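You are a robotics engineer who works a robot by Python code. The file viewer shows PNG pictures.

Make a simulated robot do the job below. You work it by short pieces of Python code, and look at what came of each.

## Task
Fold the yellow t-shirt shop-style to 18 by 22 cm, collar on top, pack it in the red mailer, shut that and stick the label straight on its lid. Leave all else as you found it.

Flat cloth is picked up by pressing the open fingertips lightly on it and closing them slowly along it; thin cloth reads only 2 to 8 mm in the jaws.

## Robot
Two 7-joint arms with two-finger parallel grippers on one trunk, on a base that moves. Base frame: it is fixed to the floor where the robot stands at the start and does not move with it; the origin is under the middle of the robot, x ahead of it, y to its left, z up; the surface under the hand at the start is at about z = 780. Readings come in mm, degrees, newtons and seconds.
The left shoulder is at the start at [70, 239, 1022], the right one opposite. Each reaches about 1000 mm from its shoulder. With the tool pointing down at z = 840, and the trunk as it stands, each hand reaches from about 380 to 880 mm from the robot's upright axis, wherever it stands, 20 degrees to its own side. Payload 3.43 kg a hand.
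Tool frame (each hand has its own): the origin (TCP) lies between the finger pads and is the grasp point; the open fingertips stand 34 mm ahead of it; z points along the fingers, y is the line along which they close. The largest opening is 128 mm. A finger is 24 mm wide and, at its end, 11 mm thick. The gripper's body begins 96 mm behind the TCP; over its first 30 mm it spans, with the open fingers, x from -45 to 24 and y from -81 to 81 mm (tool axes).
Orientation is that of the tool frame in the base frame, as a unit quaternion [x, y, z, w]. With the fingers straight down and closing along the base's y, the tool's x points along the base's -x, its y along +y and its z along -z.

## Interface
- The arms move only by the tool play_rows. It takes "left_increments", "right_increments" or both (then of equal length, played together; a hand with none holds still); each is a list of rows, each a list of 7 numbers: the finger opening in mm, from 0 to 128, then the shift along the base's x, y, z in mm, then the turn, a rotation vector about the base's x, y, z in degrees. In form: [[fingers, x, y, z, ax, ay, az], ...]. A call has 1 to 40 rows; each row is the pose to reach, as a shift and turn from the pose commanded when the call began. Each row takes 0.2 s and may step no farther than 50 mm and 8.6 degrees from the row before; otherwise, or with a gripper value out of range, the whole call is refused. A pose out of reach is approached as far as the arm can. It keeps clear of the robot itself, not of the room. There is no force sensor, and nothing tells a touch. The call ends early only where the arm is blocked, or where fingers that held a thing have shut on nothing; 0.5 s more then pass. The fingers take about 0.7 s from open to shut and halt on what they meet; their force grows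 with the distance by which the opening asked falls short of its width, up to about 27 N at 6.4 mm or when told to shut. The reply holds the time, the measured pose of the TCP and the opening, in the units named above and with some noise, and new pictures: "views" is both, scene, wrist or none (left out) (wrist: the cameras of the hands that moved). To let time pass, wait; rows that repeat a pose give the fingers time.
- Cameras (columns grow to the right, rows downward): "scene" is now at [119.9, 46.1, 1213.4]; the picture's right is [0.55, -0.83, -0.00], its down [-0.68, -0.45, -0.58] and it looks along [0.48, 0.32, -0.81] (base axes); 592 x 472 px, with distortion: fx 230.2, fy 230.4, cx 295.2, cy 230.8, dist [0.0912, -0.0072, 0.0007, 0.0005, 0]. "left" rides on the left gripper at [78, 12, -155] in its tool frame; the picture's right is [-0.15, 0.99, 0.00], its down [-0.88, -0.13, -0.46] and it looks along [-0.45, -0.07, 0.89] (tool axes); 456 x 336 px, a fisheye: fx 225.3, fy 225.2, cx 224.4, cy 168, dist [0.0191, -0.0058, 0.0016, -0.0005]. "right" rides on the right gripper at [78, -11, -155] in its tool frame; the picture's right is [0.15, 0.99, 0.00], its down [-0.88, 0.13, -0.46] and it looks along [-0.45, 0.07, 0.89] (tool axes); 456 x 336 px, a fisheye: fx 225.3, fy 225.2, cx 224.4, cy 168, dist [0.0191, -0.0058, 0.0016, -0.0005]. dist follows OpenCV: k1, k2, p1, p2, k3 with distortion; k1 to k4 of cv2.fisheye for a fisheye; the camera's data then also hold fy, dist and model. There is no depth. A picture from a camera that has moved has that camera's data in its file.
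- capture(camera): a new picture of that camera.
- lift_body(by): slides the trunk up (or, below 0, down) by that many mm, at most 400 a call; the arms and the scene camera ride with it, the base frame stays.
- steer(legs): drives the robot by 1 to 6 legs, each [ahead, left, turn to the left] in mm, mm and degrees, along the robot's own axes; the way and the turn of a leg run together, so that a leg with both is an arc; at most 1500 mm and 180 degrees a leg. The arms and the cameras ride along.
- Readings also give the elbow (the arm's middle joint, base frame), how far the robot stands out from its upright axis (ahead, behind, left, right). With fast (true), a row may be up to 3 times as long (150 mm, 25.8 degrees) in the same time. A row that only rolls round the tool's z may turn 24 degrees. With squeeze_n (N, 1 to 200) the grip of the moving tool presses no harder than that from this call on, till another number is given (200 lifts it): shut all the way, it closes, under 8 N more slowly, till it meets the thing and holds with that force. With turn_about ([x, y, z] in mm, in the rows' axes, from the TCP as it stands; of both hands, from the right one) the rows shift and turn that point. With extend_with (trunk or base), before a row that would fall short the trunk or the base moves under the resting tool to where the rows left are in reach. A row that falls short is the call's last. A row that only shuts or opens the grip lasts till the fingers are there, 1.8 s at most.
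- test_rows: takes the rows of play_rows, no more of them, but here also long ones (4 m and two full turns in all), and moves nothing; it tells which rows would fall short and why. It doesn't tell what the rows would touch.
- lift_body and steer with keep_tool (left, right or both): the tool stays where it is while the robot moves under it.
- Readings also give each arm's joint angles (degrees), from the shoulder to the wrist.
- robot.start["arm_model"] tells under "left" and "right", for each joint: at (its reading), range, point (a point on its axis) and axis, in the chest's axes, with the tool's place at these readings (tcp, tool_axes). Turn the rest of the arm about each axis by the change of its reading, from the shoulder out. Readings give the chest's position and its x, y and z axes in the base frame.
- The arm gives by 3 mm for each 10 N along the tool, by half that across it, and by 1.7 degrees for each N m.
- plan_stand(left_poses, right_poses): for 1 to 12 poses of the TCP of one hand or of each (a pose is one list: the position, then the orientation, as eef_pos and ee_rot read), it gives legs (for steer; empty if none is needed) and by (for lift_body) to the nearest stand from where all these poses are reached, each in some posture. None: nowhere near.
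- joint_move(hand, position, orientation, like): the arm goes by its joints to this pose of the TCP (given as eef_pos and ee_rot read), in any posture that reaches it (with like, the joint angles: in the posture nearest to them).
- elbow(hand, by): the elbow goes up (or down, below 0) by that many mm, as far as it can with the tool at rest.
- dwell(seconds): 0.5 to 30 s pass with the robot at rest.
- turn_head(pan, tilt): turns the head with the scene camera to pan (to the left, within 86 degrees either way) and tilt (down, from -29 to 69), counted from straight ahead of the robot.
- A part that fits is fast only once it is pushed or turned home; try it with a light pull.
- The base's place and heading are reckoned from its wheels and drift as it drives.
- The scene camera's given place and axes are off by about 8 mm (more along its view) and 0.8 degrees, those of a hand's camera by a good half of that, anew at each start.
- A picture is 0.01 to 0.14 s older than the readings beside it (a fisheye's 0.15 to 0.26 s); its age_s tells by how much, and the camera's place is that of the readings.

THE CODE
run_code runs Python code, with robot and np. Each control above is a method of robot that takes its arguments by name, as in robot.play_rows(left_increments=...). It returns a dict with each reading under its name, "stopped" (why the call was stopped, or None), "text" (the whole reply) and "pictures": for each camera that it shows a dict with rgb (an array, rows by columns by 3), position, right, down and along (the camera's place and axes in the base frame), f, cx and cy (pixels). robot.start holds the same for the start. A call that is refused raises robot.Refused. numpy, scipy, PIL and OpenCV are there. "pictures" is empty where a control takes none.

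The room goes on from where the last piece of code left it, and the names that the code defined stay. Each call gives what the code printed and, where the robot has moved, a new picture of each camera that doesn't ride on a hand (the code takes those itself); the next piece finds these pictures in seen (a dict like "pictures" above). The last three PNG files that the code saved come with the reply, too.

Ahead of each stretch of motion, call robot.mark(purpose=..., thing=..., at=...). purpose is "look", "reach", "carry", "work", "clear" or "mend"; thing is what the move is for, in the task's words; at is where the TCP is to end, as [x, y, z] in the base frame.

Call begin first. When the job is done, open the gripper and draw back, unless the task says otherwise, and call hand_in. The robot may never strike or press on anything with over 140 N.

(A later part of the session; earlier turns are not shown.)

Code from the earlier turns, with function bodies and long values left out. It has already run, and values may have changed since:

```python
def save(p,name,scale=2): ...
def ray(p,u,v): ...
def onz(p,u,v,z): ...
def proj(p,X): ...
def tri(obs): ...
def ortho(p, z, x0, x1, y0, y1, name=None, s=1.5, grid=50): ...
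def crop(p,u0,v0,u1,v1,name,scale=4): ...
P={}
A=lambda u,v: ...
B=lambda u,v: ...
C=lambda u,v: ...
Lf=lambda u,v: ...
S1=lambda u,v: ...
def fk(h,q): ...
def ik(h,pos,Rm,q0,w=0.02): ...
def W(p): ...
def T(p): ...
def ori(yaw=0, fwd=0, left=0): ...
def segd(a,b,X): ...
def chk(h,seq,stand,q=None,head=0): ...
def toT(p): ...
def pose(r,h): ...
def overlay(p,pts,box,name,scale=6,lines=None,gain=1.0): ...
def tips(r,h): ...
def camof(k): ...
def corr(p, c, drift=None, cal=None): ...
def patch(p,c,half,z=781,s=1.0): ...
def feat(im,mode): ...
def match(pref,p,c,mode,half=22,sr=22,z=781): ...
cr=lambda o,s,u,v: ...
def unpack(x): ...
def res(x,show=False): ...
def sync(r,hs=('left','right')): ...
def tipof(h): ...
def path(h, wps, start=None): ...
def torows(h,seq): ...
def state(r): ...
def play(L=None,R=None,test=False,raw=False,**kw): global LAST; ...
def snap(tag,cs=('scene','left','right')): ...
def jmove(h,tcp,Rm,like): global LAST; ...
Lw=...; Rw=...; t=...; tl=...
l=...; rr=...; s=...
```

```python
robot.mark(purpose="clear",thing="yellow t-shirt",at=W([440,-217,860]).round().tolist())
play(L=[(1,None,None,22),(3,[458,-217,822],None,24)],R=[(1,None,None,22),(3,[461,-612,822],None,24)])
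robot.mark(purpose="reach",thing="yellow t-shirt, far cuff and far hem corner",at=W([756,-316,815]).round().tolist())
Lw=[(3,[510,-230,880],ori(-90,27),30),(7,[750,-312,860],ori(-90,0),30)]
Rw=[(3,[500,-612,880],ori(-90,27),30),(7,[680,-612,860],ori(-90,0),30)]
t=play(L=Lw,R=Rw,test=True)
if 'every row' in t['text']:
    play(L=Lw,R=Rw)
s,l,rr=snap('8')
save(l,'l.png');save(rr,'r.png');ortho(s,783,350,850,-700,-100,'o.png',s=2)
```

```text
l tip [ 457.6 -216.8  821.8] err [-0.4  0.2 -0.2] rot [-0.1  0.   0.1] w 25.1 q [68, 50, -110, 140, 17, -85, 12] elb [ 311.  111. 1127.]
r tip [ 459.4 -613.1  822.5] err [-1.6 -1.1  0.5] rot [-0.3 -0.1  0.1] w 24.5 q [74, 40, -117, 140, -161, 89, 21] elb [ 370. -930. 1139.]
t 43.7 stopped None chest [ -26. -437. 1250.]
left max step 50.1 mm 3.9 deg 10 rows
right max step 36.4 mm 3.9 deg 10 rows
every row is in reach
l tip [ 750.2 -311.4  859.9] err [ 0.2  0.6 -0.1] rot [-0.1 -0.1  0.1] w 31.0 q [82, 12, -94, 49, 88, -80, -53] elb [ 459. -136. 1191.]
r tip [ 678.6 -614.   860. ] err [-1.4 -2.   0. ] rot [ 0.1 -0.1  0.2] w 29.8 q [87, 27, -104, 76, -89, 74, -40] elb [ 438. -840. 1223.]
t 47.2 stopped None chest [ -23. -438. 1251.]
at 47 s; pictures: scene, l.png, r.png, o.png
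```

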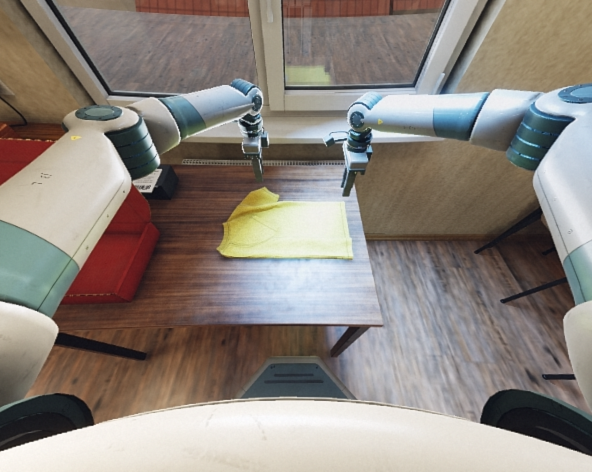

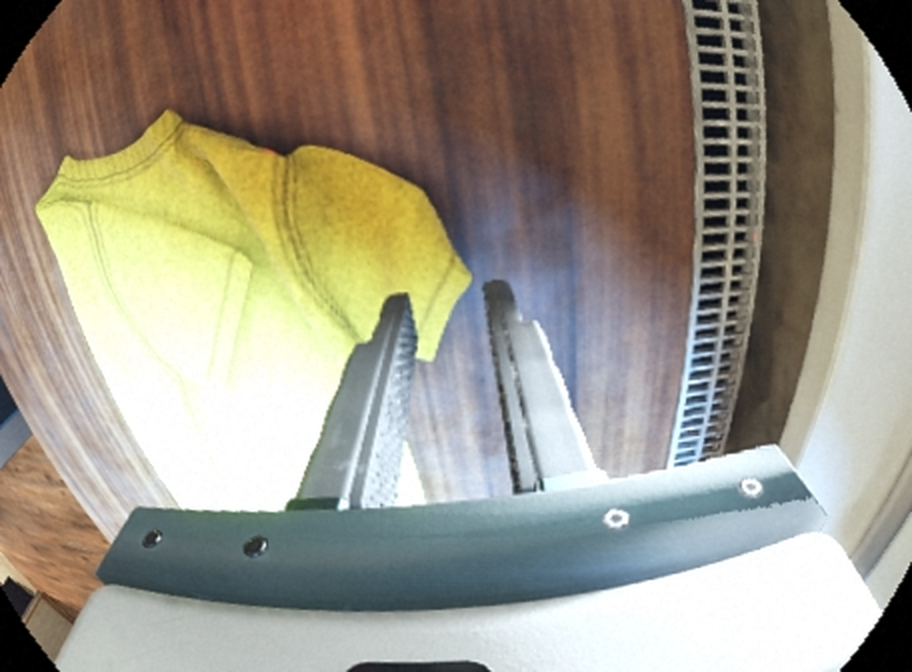

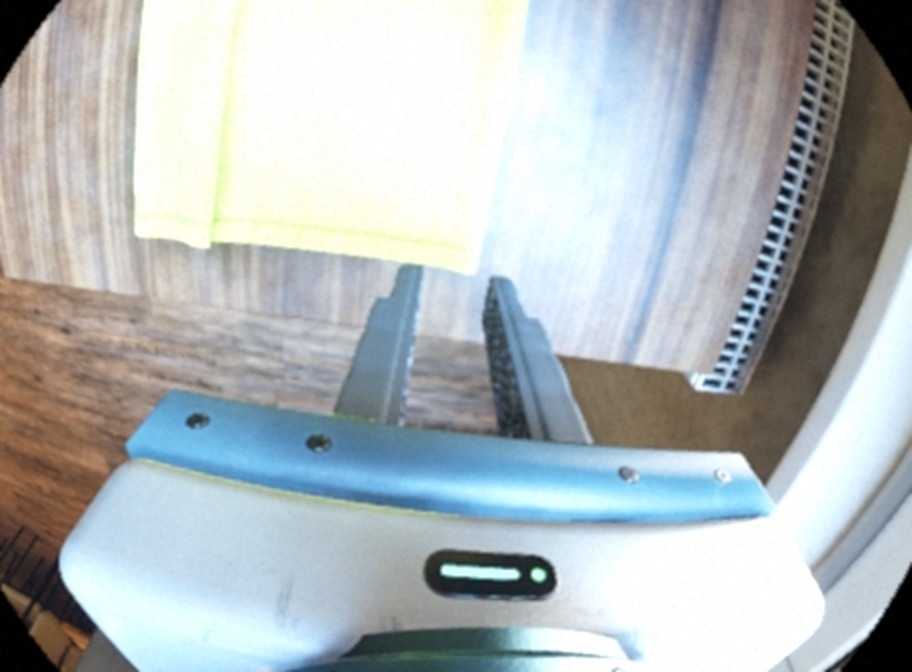

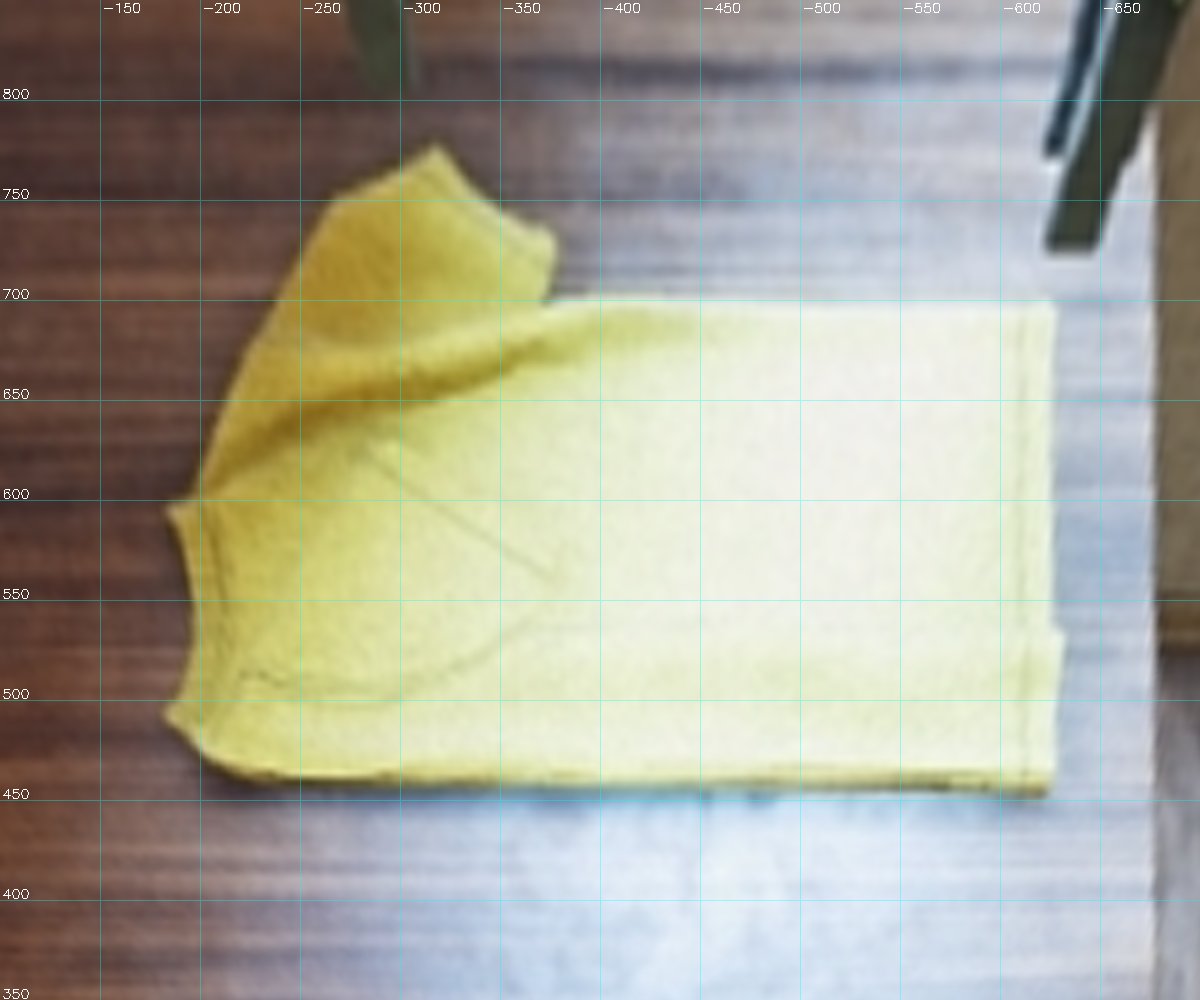

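```python
play(L=[(3,[754,-315,795],None,30),(2,[754,-315,780],None,30)],R=[(3,[678,-611,795],None,30),(2,[678,-611,779.3],None,30)])
robot.mark(purpose="work",thing="yellow t-shirt, pinch the cuff and the hem corner",at=W([754,-315,814]).round().tolist())
play(L=[(5,None,None,5),(1,None,None,0)],R=[(5,[666,-611,779.3],None,5),(1,None,None,0)])
s,l,rr=snap('9')
crop(l,140,100,320,220,'l.png',5);crop(rr,140,90,320,210,'r.png',5)
ortho(s,783,350,850,-700,-100,'o.png',s=1.6)
```

```text
l tip [ 754.4 -314.6  783.9] err [0.4 0.4 3.9] rot [ 0. -0. -0.] w 31.0 q [76, 7, -93, 37, 85, -75, -59] elb [ 453. -176. 1143.]
r tip [ 676.4 -612.8  781.9] err [-1.6 -1.8  2.6] rot [-0.  -0.2  0.2] w 29.8 q [80, 25, -105, 71, -93, 69, -42] elb [ 438. -824. 1176.]
t 48.6 stopped None chest [ -25. -438. 1252.]
l tip [ 755.  -315.2  783.8] err [ 1.  -0.2  3.8] rot [ 0.2  0.5 -0.2] w 2.8 q [76, 6, -93, 35, 85, -76, -61] elb [ 454. -183. 1143.]
r tip [ 664.9 -612.7  782. ] err [-1.1 -1.7  2.7] rot [-0.  -0.2  0.2] w 2.2 q [80, 26, -105, 74, -94, 69, -40] elb [ 435. -832. 1177.]
t 51.5 stopped None chest [ -25. -438. 1252.]
at 51 s; pictures: scene, l.png, r.png, o.png
```

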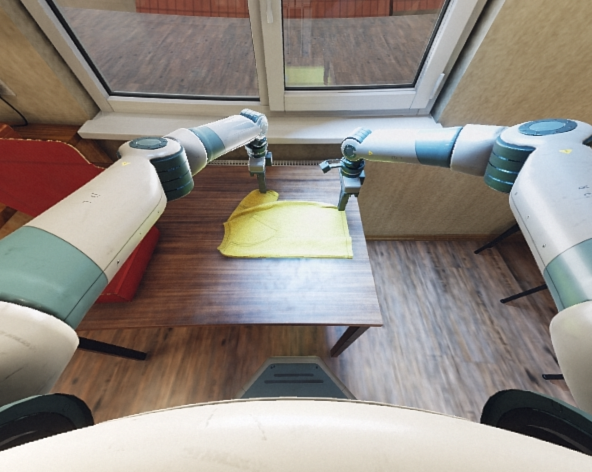

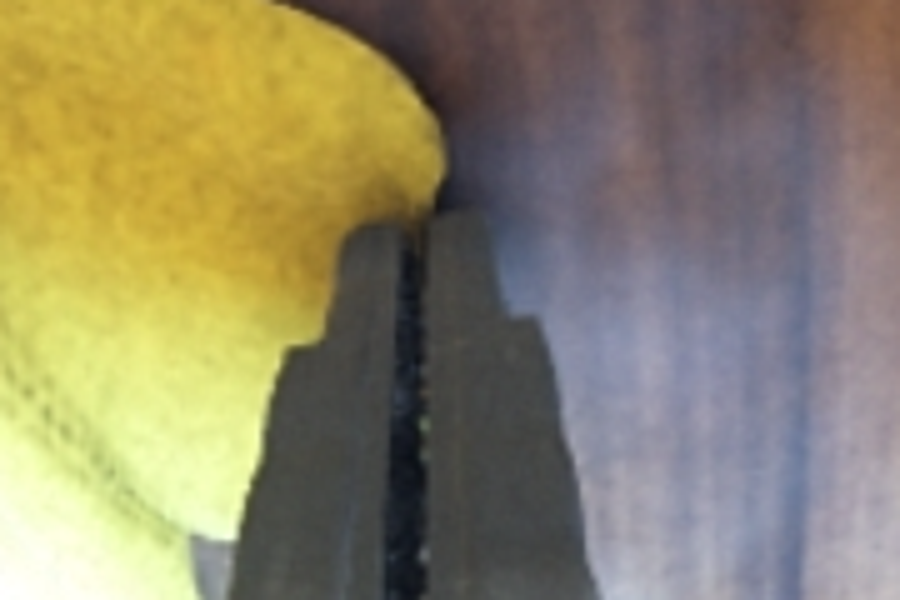

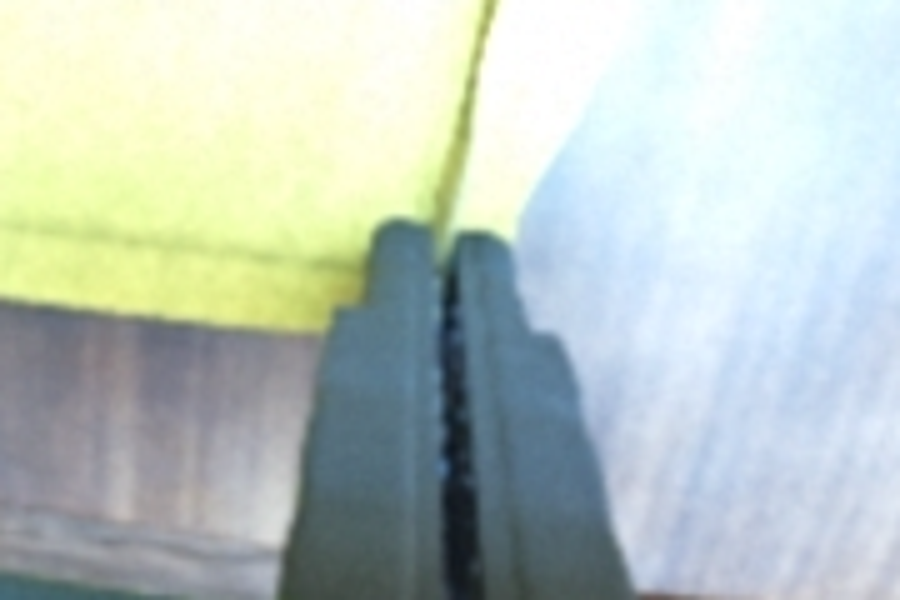

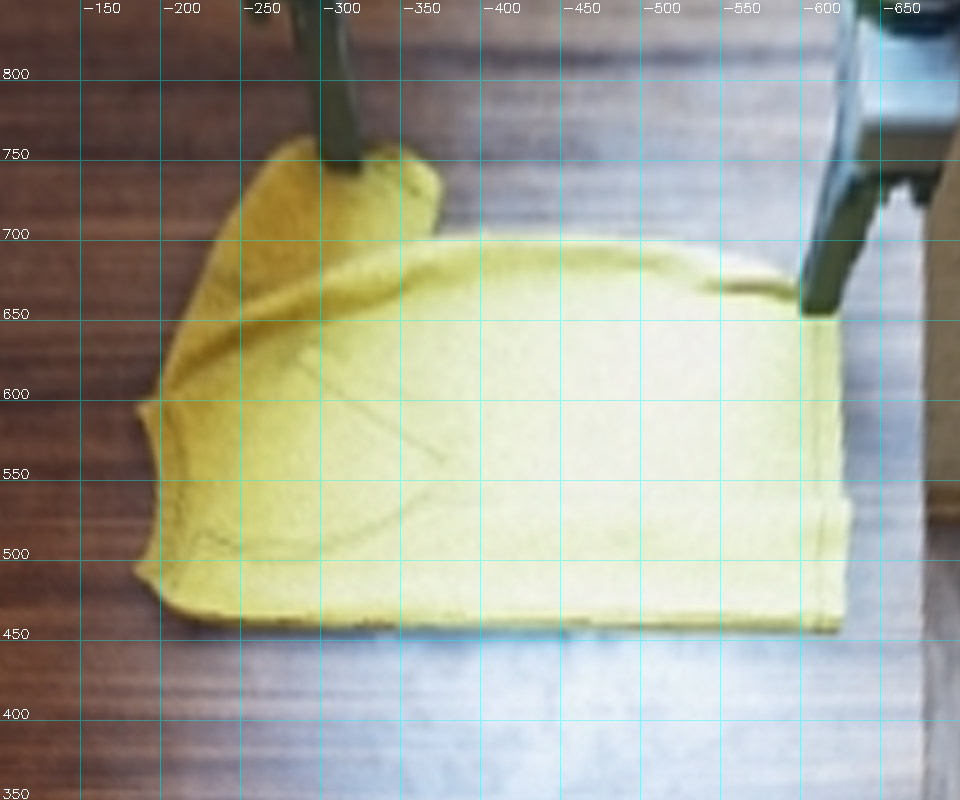

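```python
robot.mark(purpose="work",thing="yellow t-shirt, fold the second side in",at=W([506,-315,830]).round().tolist())
Lw=[(3,[747,-315,822],ori(-90,7),0),(4,[700,-314,870],ori(-90,17),0),(4,[635,-313,882],ori(-90,26),0),(4,[565,-312,856],ori(-90,32),0),(4,[526,-312,806],ori(-90,35),0)]
Rw=[(3,[665,-611,796],ori(-90,7),0),(4,[655,-611,809],ori(-90,17),0),(4,[637,-611,814],ori(-90,26),0),(4,[617,-611,809],ori(-90,32),0),(4,[605,-611,799],ori(-90,35),0)]
t=play(L=Lw,R=Rw,test=True)
if 'every row' in t['text']:
    play(L=Lw,R=Rw)
s,l,rr=snap('10')
save(l,'l.png');save(rr,'r.png');ortho(s,786,350,850,-700,-100,'o.png',s=2)
```

```text
left max step 21.0 mm 2.5 deg 19 rows
right max step 6.5 mm 2.5 deg 19 rows
every row is in reach
l tip [ 525.8 -311.5  806.6] err [-0.2  0.5  0.6] rot [ 0.   0.1 -0.1] w 2.5 q [73, 33, -111, 126, 25, -84, 16] elb [ 394.   11. 1128.]
r tip [ 603.9 -612.5  799.5] err [-1.1 -1.5  0.5] rot [ 0.1  0.  -0.1] w 2.2 q [77, 38, -112, 116, -152, 70, 9] elb [ 386. -916. 1159.]
t 56.0 stopped None chest [ -25. -437. 1250.]
at 56 s; pictures: scene, l.png, r.png, o.png
```

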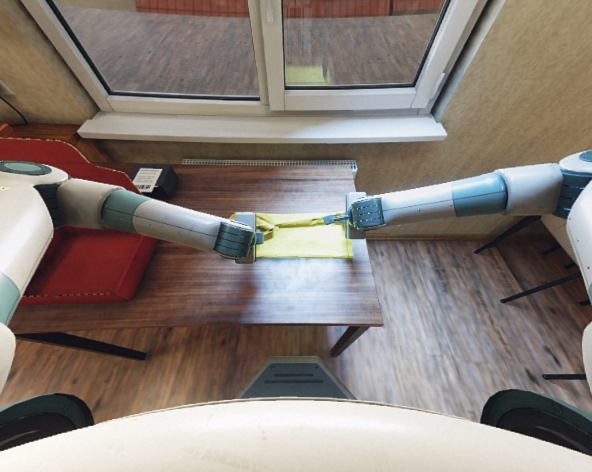

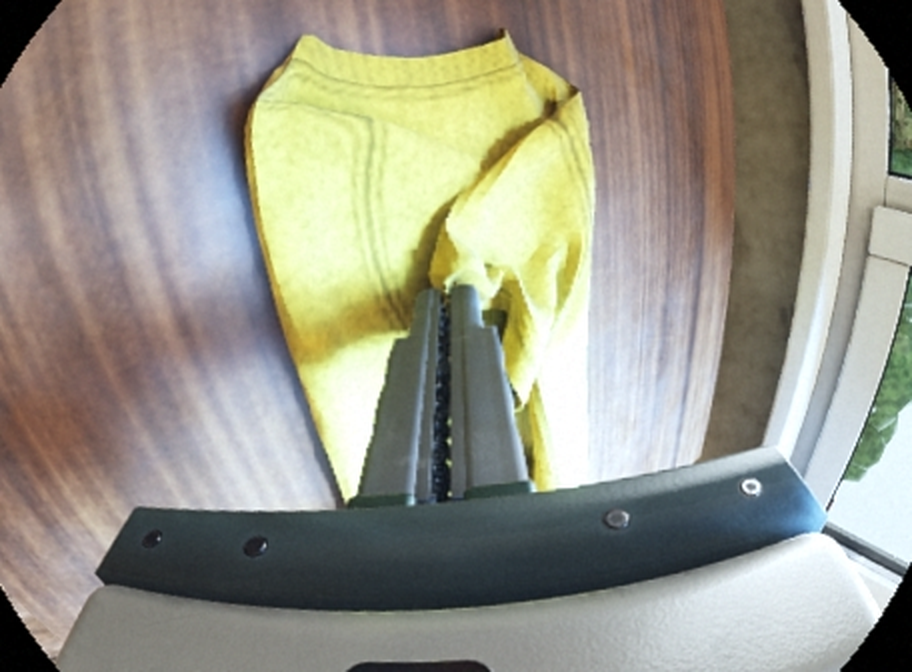

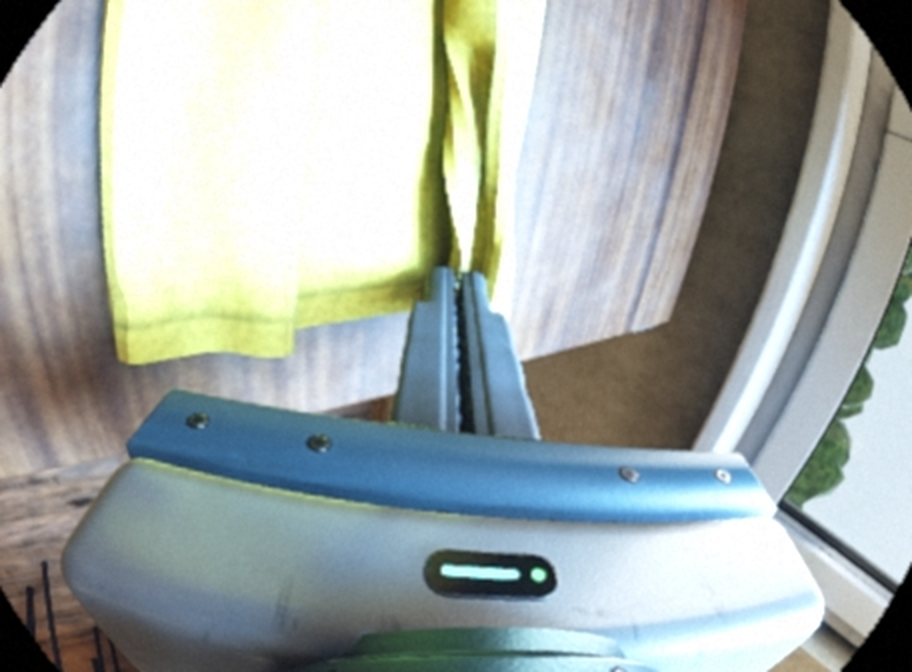

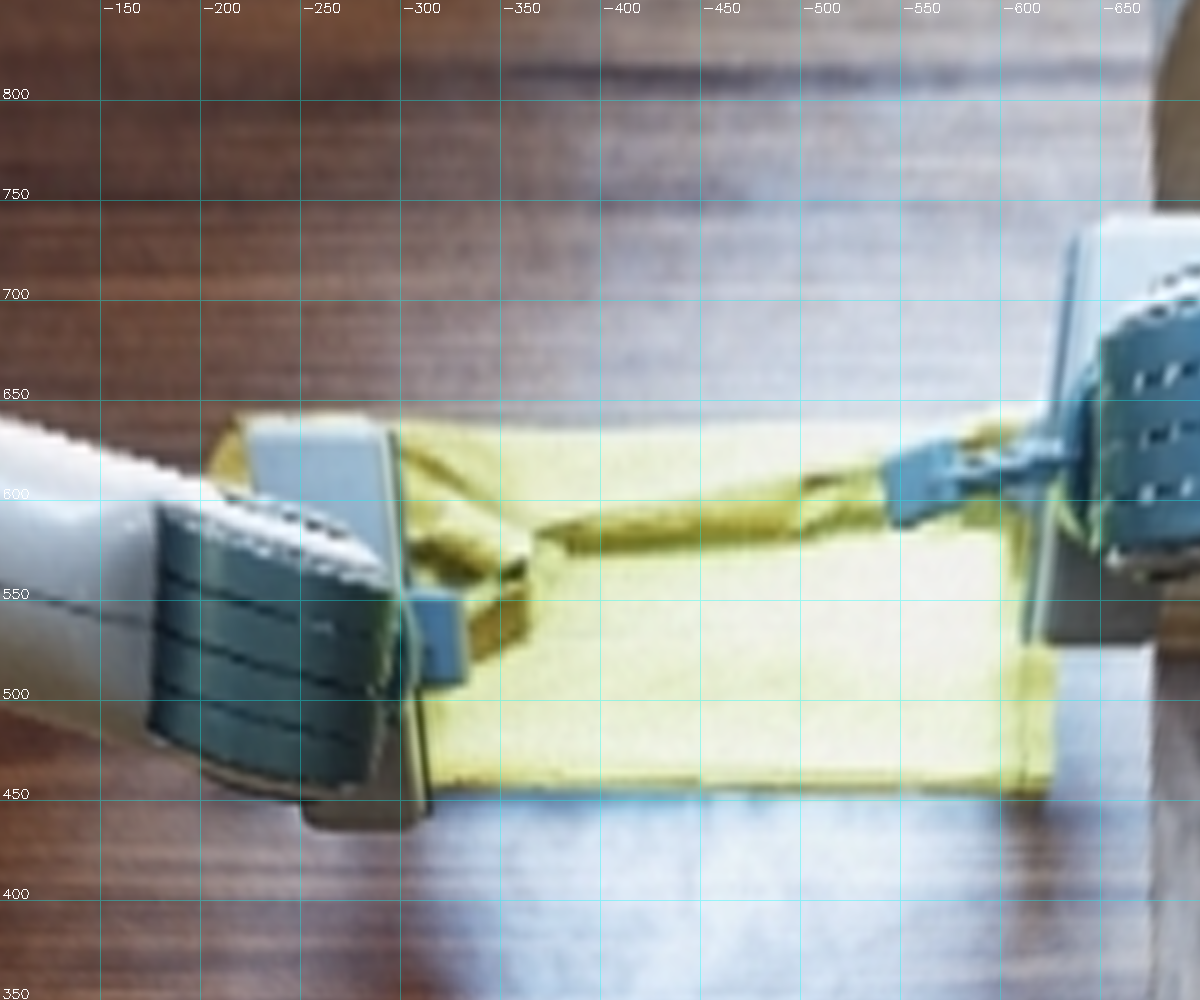

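```python
play(L=[(2,[519,-312,803],None,0),(1,None,None,24)],R=[(2,[592,-611,798],None,0),(1,None,None,24)])
robot.mark(purpose="clear",thing="yellow t-shirt",at=W([480,-330,920]).round().tolist())
play(L=[(3,[500,-312,824],None,26),(5,[480,-325,890],ori(-70,15),30)],R=[(3,[573,-611,820],None,26),(5,[590,-625,880],ori(-115,10),30)])
s,l,rr=snap('11')
save(l,'l.png');save(rr,'r.png');ortho(s,786,350,850,-700,-100,'o.png',s=2)
```

```text
l tip [ 518.5 -311.7  803.2] err [-0.5  0.3  0.2] rot [-0.   0.2 -0.1] w 23.6 q [72, 33, -111, 127, 24, -85, 16] elb [ 393.   11. 1123.]
r tip [ 590.7 -612.9  798.7] err [-1.3 -1.9  0.7] rot [ 0.   0.1 -0.1] w 24.2 q [76, 39, -112, 118, -153, 71, 10] elb [ 382. -920. 1156.]
t 57.4 stopped None chest [ -25. -437. 1250.]
l tip [ 479.7 -325.   890.5] err [-0.3  0.   0.5] rot [ 0.   0.3 -0.1] w 29.4 q [79, 33, -94, 128, 61, -89, 26] elb [ 406.   13. 1175.]
r tip [ 588.4 -626.7  880.7] err [-1.6 -1.7  0.7] rot [0.  0.2 0.1] w 30.4 q [86, 40, -100, 108, -107, 75, 7] elb [ 392. -923. 1220.]
t 59.7 stopped None chest [ -25. -437. 1250.]
at 60 s; pictures: scene, l.png, r.png, o.png
```

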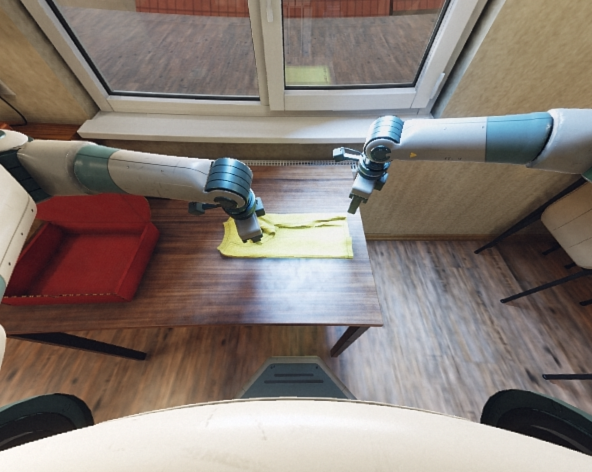

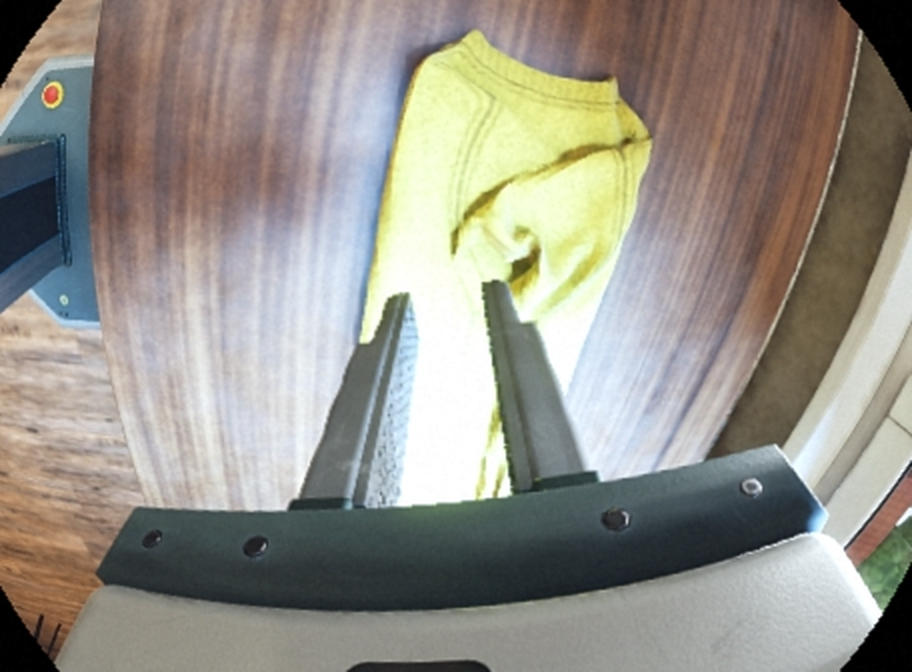

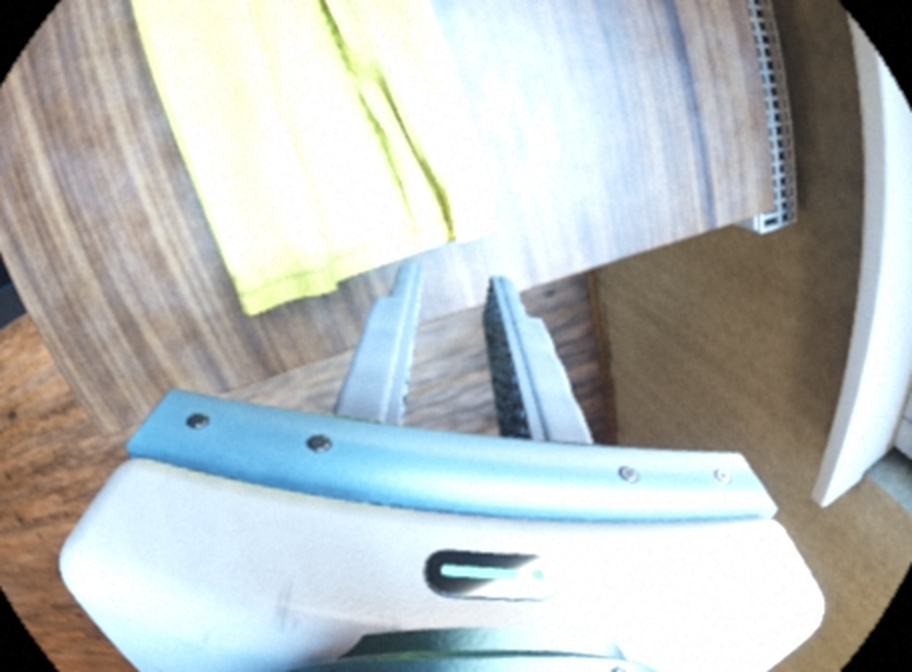

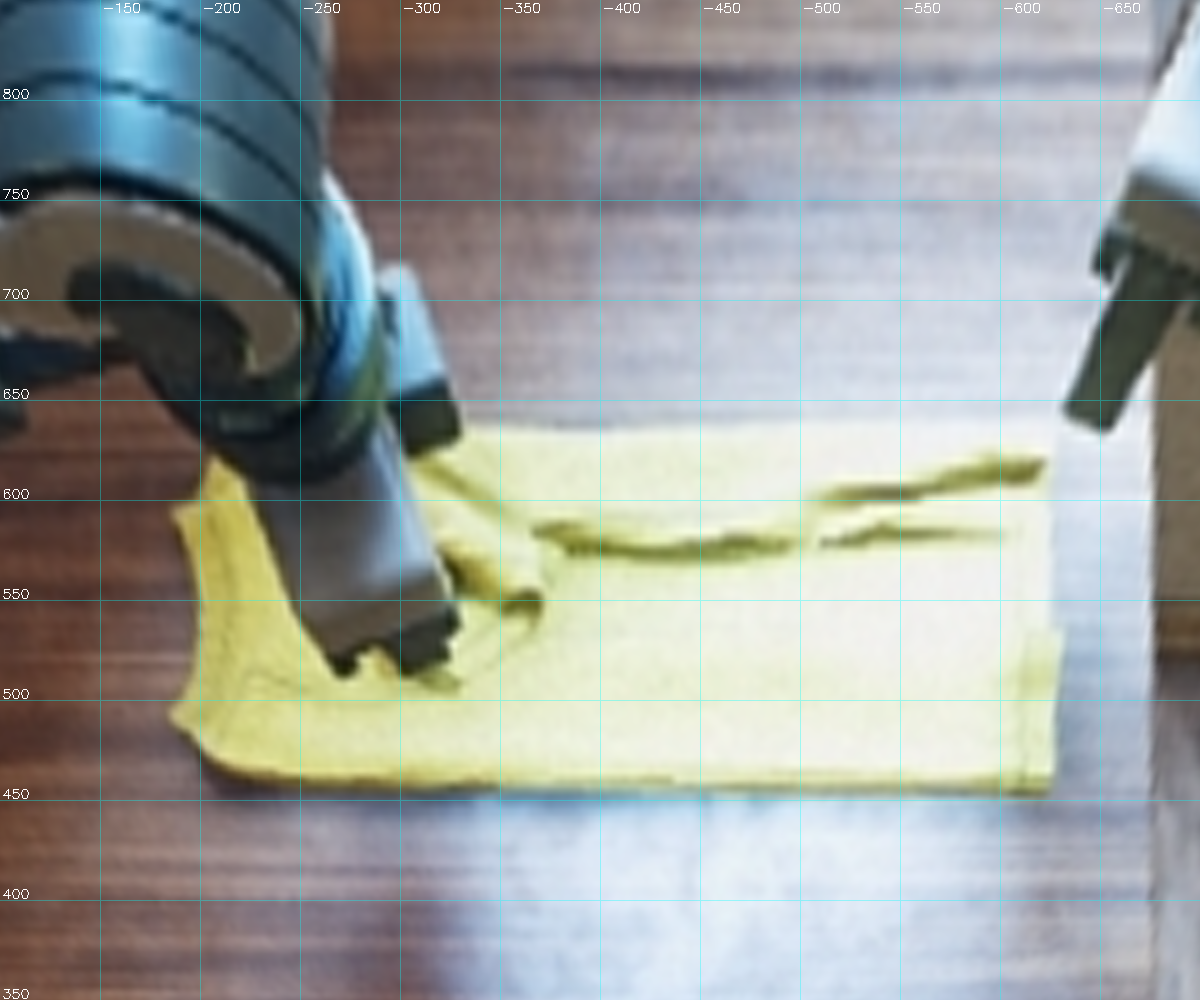

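```python
crop(l,170,0,340,180,'l.png',6)
g=dict(rr);g['rgb']=(255*(rr['rgb']/255.)**3).astype('uint8');crop(g,60,0,280,170,'r.png',5)
g=dict(s);g['rgb']=(255*(s['rgb']/255.)**2).astype('uint8');crop(g,210,195,370,275,'s.png',8)
```

```text
at 60 s; pictures: l.png, r.png, s.png
```

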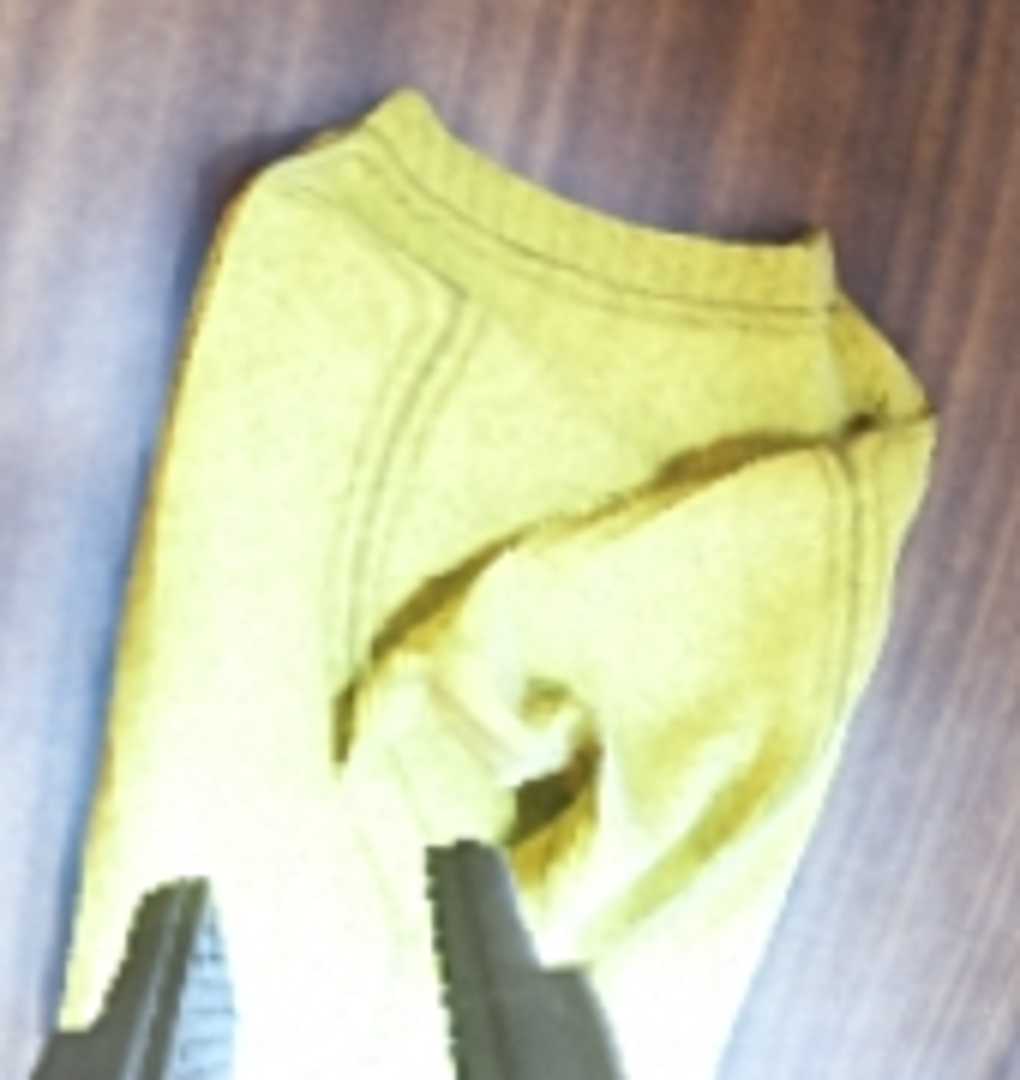

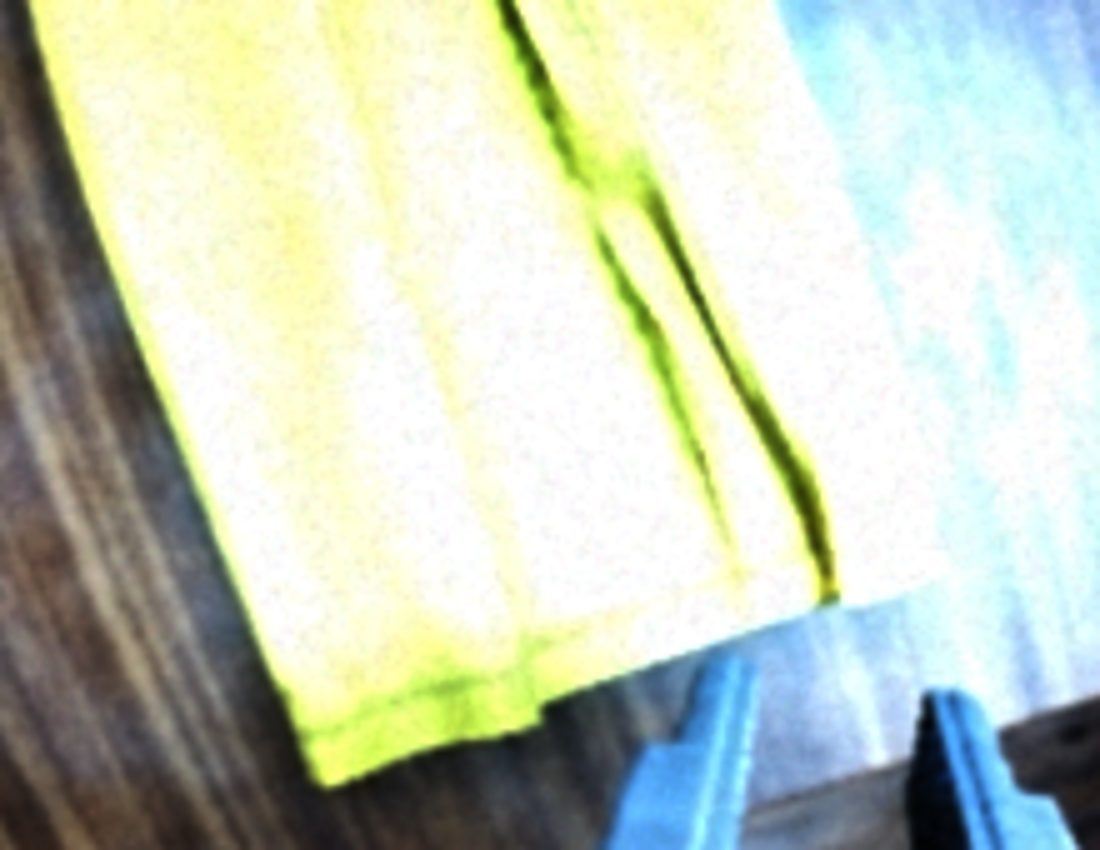

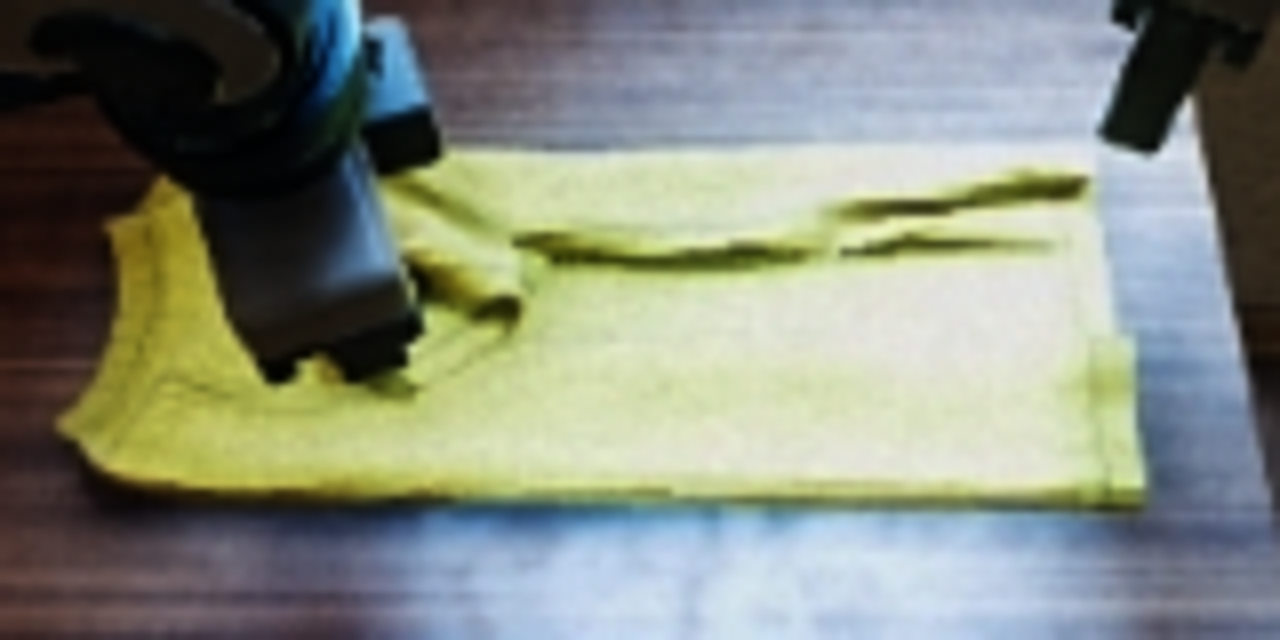

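```python
ortho(l,790,420,700,-420,-150,'o1.png',s=4,grid=20)
l8=corr(P['left8'],'left');ortho(l8,790,440,800,-420,-150,'o2.png',s=3,grid=20)
g=dict(rr);g['rgb']=(255*(rr['rgb']/255.)**3).astype('uint8');ortho(g,785,420,700,-660,-400,'o3.png',s=4,grid=20)
```

```text
at 60 s; pictures: o1.png, o2.png, o3.png
```

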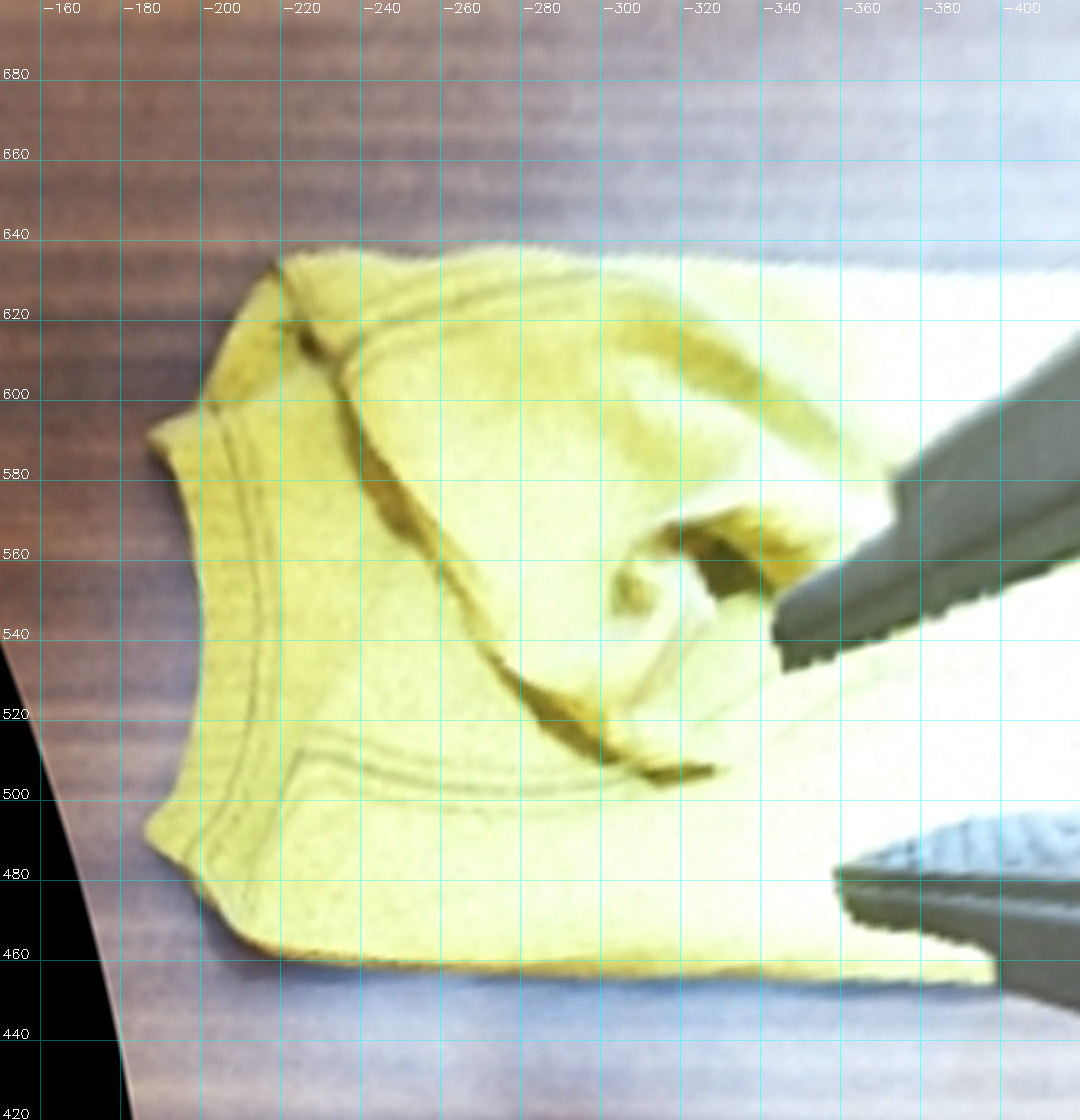

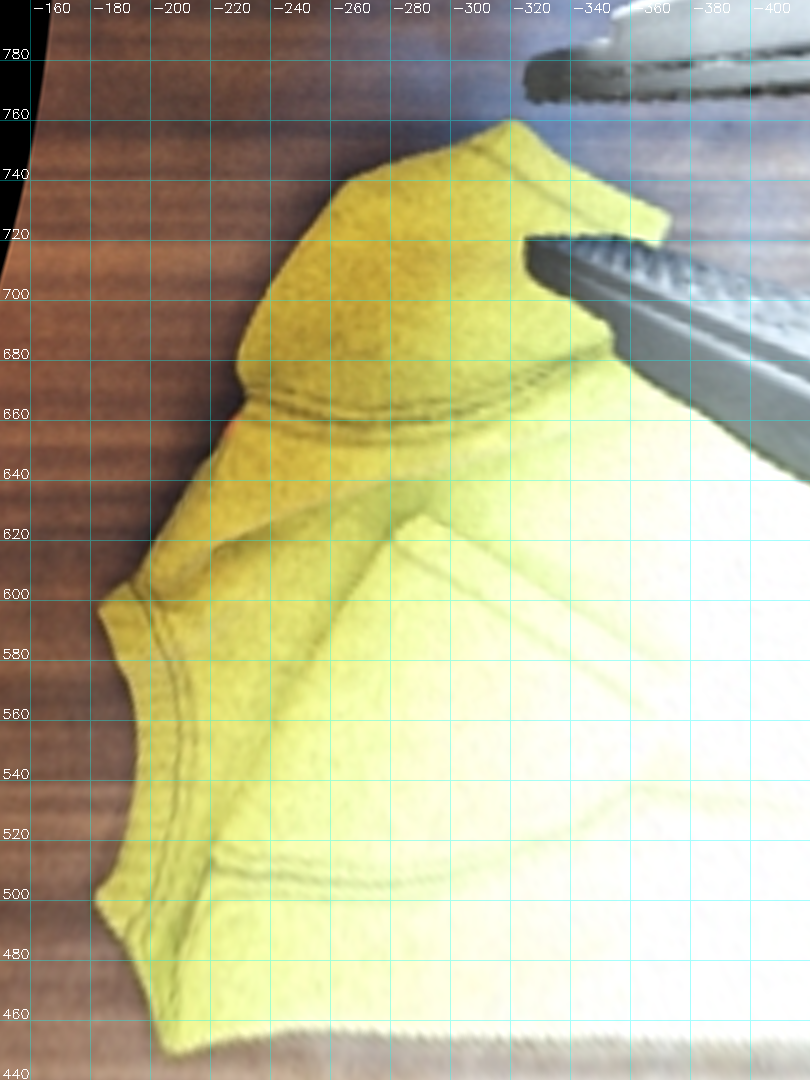

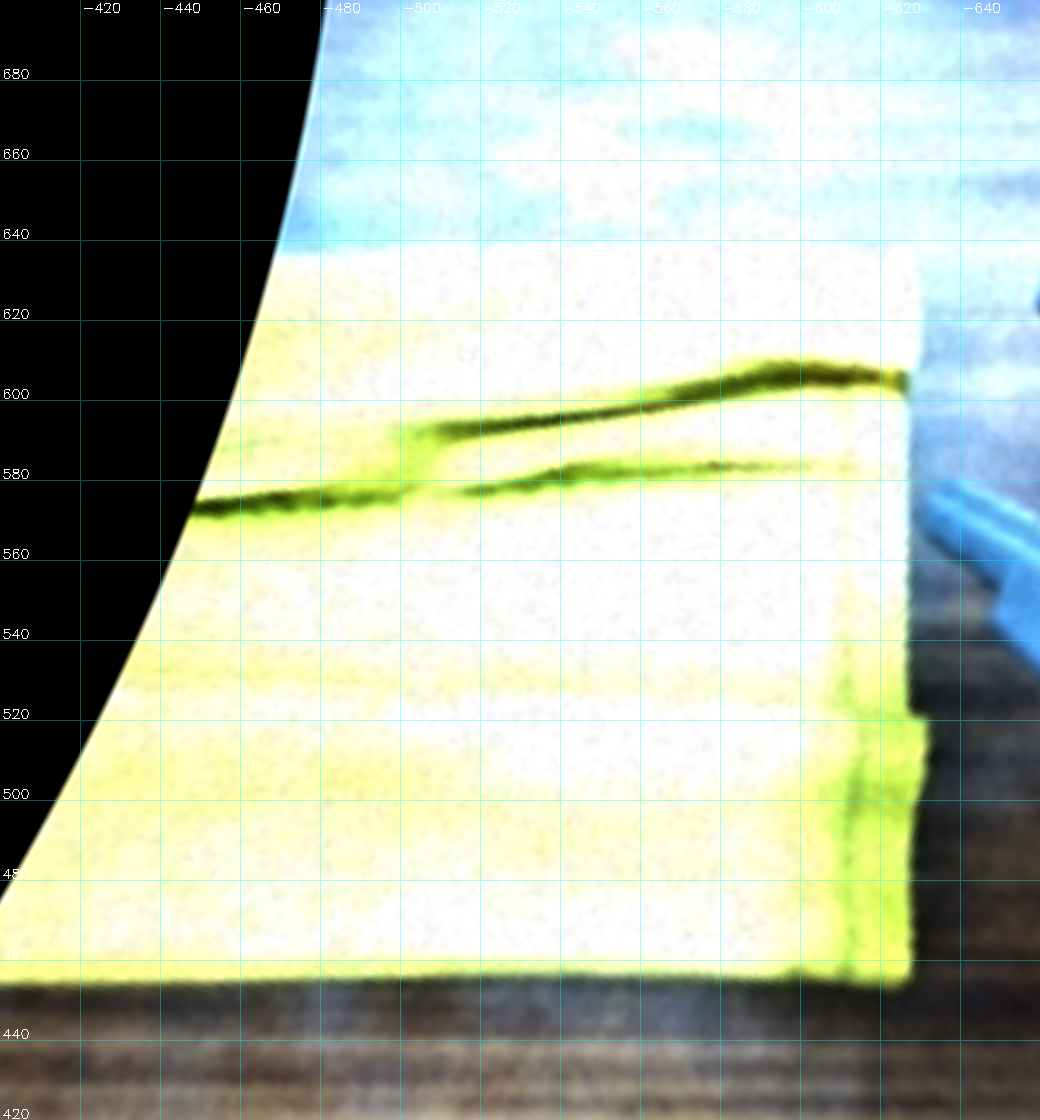

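```python
def OL(fwd,left): return ori(0,fwd,left)
def OR(fwd,left): return ori(-180,fwd,left)
for fl,fr in((0,0),(6,0),(10,-3),(14,-5)):
    Lw=[(5,[478,-500,880],ori(-32,(15+fl)/2,4),32),(4,[478,-616,830],OL(fl,8),32),(2,[478,-616,783],OL(fl,8),32),(5,[478,-560,900],OL(fl,2),0),(5,[478,-410,955],OL(fl,-8),0),(5,[478,-270,900],OL(fl,-16),0),(4,[478,-219,808],OL(fl,-20),0)]
    Rw=[(5,[612,-630,865],ori(-152,4,4),32),(4,[618,-616,830],OR(fr,8),32),(2,[618,-616,783],OR(fr,8),32)]+[(n,[618,p[1],p[2]],OR(fr,a),0) for (n,p,_,_),a in zip(Lw[3:],(2,-8,-16,-20))]
    print(fl,fr);t=play(L=Lw,R=Rw,test=True)
```

```text
0 0
left max step 40.3 mm 8.2 deg 30 rows
right max step 36.9 mm 7.6 deg 30 rows
right hand would fall short: row 26, 27, 28, 29, 30 (row 26: joint 2 at its end (1 is at the shoulder); short by 5.0 mm and 0.0 degrees; no clear posture reaches the last pose from here; it does with the base 71.0 mm ahead and 71.0 to the left and the trunk moved by -150.0; it does with the tool turned by [24.0, -17.0, 7.0] degrees about the base axes; with extend_with the robot looks for a place from which the rows are in reach)
6 0
left max step 40.3 mm 8.0 deg 30 rows
right max step 36.9 mm 7.6 deg 30 rows
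right hand would fall short: row 26, 27, 28, 29, 30 (row 26: joint 2 at its end (1 is at the shoulder); short by 5.0 mm and 0.0 degrees; no clear posture reaches the last pose from here; it does with the base 71.0 mm ahead and 71.0 to the left and the trunk moved by -150.0; it does with the tool turned by [24.0, -17.0, 7.0] degrees about the base axes; with extend_with the robot looks for a place from which the rows are in reach)
10 -3
left max step 40.2 mm 7.9 deg 30 rows
right max step 36.9 mm 7.6 deg 30 rows
right hand would fall short: row 26, 27, 28, 29, 30 (row 26: joint 2 at its end (1 is at the shoulder); short by 14.0 mm and 1.0 degrees; no clear posture reaches the last pose from here; it does with the base 71.0 mm ahead and 71.0 to the left and the trunk moved by -150.0; it does with the tool turned by [24.0, -17.0, 6.0] degrees about the base axes; with extend_with the robot looks for a place from which the rows are in reach)
14 -5
left max step 40.2 mm 7.8 deg 30 rows
right max step 36.9 mm 7.6 deg 30 rows
right hand would fall short: row 26, 27, 28, 29, 30 (row 26: joint 2 at its end (1 is at the shoulder); short by 21.0 mm and 1.0 degrees; no clear posture reaches the last pose from here; it does with the base 71.0 mm ahead and 71.0 to the left and the trunk moved by -150.0; it does with the tool turned by [24.0, -18.0, 6.0] degrees about the base axes; with extend_with the robot looks for a place from which the rows are in reach)
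at 60 s; pictures: scene
```

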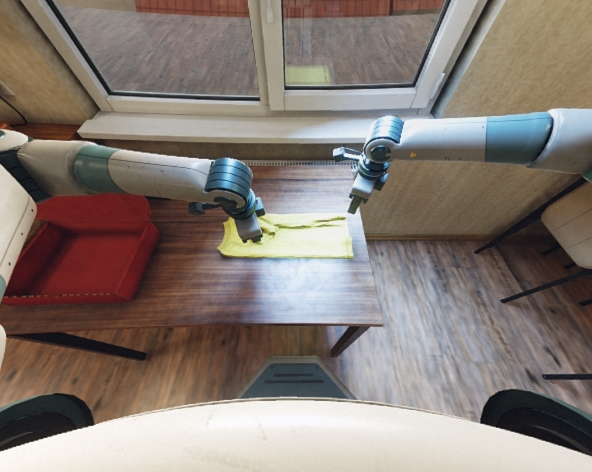

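```python
def fold3(du=0,dv=0,dz=0,fl=6,fr=0,t0=8,t1=-18):
    o=-np.array([du,dv,dz])
    Lw=[(5,[478,-500,880],ori(-32,(15+fl)/2,4),32),(4,[478,-616,830],OL(fl,t0),32),(2,[478,-616,783],OL(fl,t0),32),(5,[478,-560,900],OL(fl,2),0),(5,[478,-410,955],OL(fl,t1*.4),0),(5,[478,-270,900],OL(fl,t1*.8),0),(4,[478,-219,808],OL(fl,t1),0)]
    Rw=[(5,[612,-630,865],ori(-152,4,4),32),(4,[618,-616,830],OR(fr,t0),32),(2,[618,-616,783],OR(fr,t0),32)]+[(n,[618,p[1],p[2]],OR(fr,a),0) for (n,p,_,_),a in zip(Lw[3:],(2,t1*.4,t1*.8,t1))]
    f=lambda Wp:[(n,np.array(p)+o,R,g) for n,p,R,g in Wp]
    return f(Lw),f(Rw)
import io,contextlib
def qtest(L=None,R=None):
    with contextlib.redirect_stdout(io.StringIO()):
        t=play(L=L,R=R,test=True)
    return t['text']
for du,dv,dz,t1 in((0,60,0,-18),(0,100,0,-18),(0,130,0,-18),(-30,100,0,-18),(0,100,-80,-18),(0,0,0,0),(0,60,0,-10)):
    print(du,dv,dz,t1,qtest(*fold3(du,dv,dz,t1=t1))[:260])
```

```text
0 60 0 -18 right hand would fall short: row 29, 30 (row 29: joint 2 at its end (1 is at the shoulder); short by 4.0 mm and 0.0 degrees; the last pose is in reach with the trunk moved by -150.0 mm; with extend_with the robot looks for a place from which the rows are in re
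0 100 0 -18 left hand would fall short: row 8, 9, 10, 11, 12, 13 (row 8: joint 2 at its end (1 is at the shoulder); short by 11.0 mm and 3.0 degrees; another posture of the arm reaches the last pose; with extend_with the robot looks for a place from which the rows are in 
0 130 0 -18 left hand would fall short: row 7, 8, 9, 10, 11, 12, 13, 14 (row 7: joint 2 at its end (1 is at the shoulder); short by 8.0 mm and 1.0 degrees; another posture of the arm reaches the last pose; with extend_with the robot looks for a place from which the rows a
-30 100 0 -18 left hand would fall short: row 8, 9, 10, 11, 12, 13 (row 8: joint 2 at its end (1 is at the shoulder); short by 15.0 mm and 4.0 degrees; another posture of the arm reaches the last pose; with extend_with the robot looks for a place from which the rows are in 
0 100 -80 -18 left hand would fall short: row 8, 9, 10, 11, 12 (row 8: joint 2 at its end (1 is at the shoulder); short by 6.0 mm and 1.0 degrees; another posture of the arm reaches the last pose; with extend_with the robot looks for a place from which the rows are in reach
0 0 0 0 every row is in reach
0 60 0 -10 every row is in reach
at 60 s; pictures: scene
```

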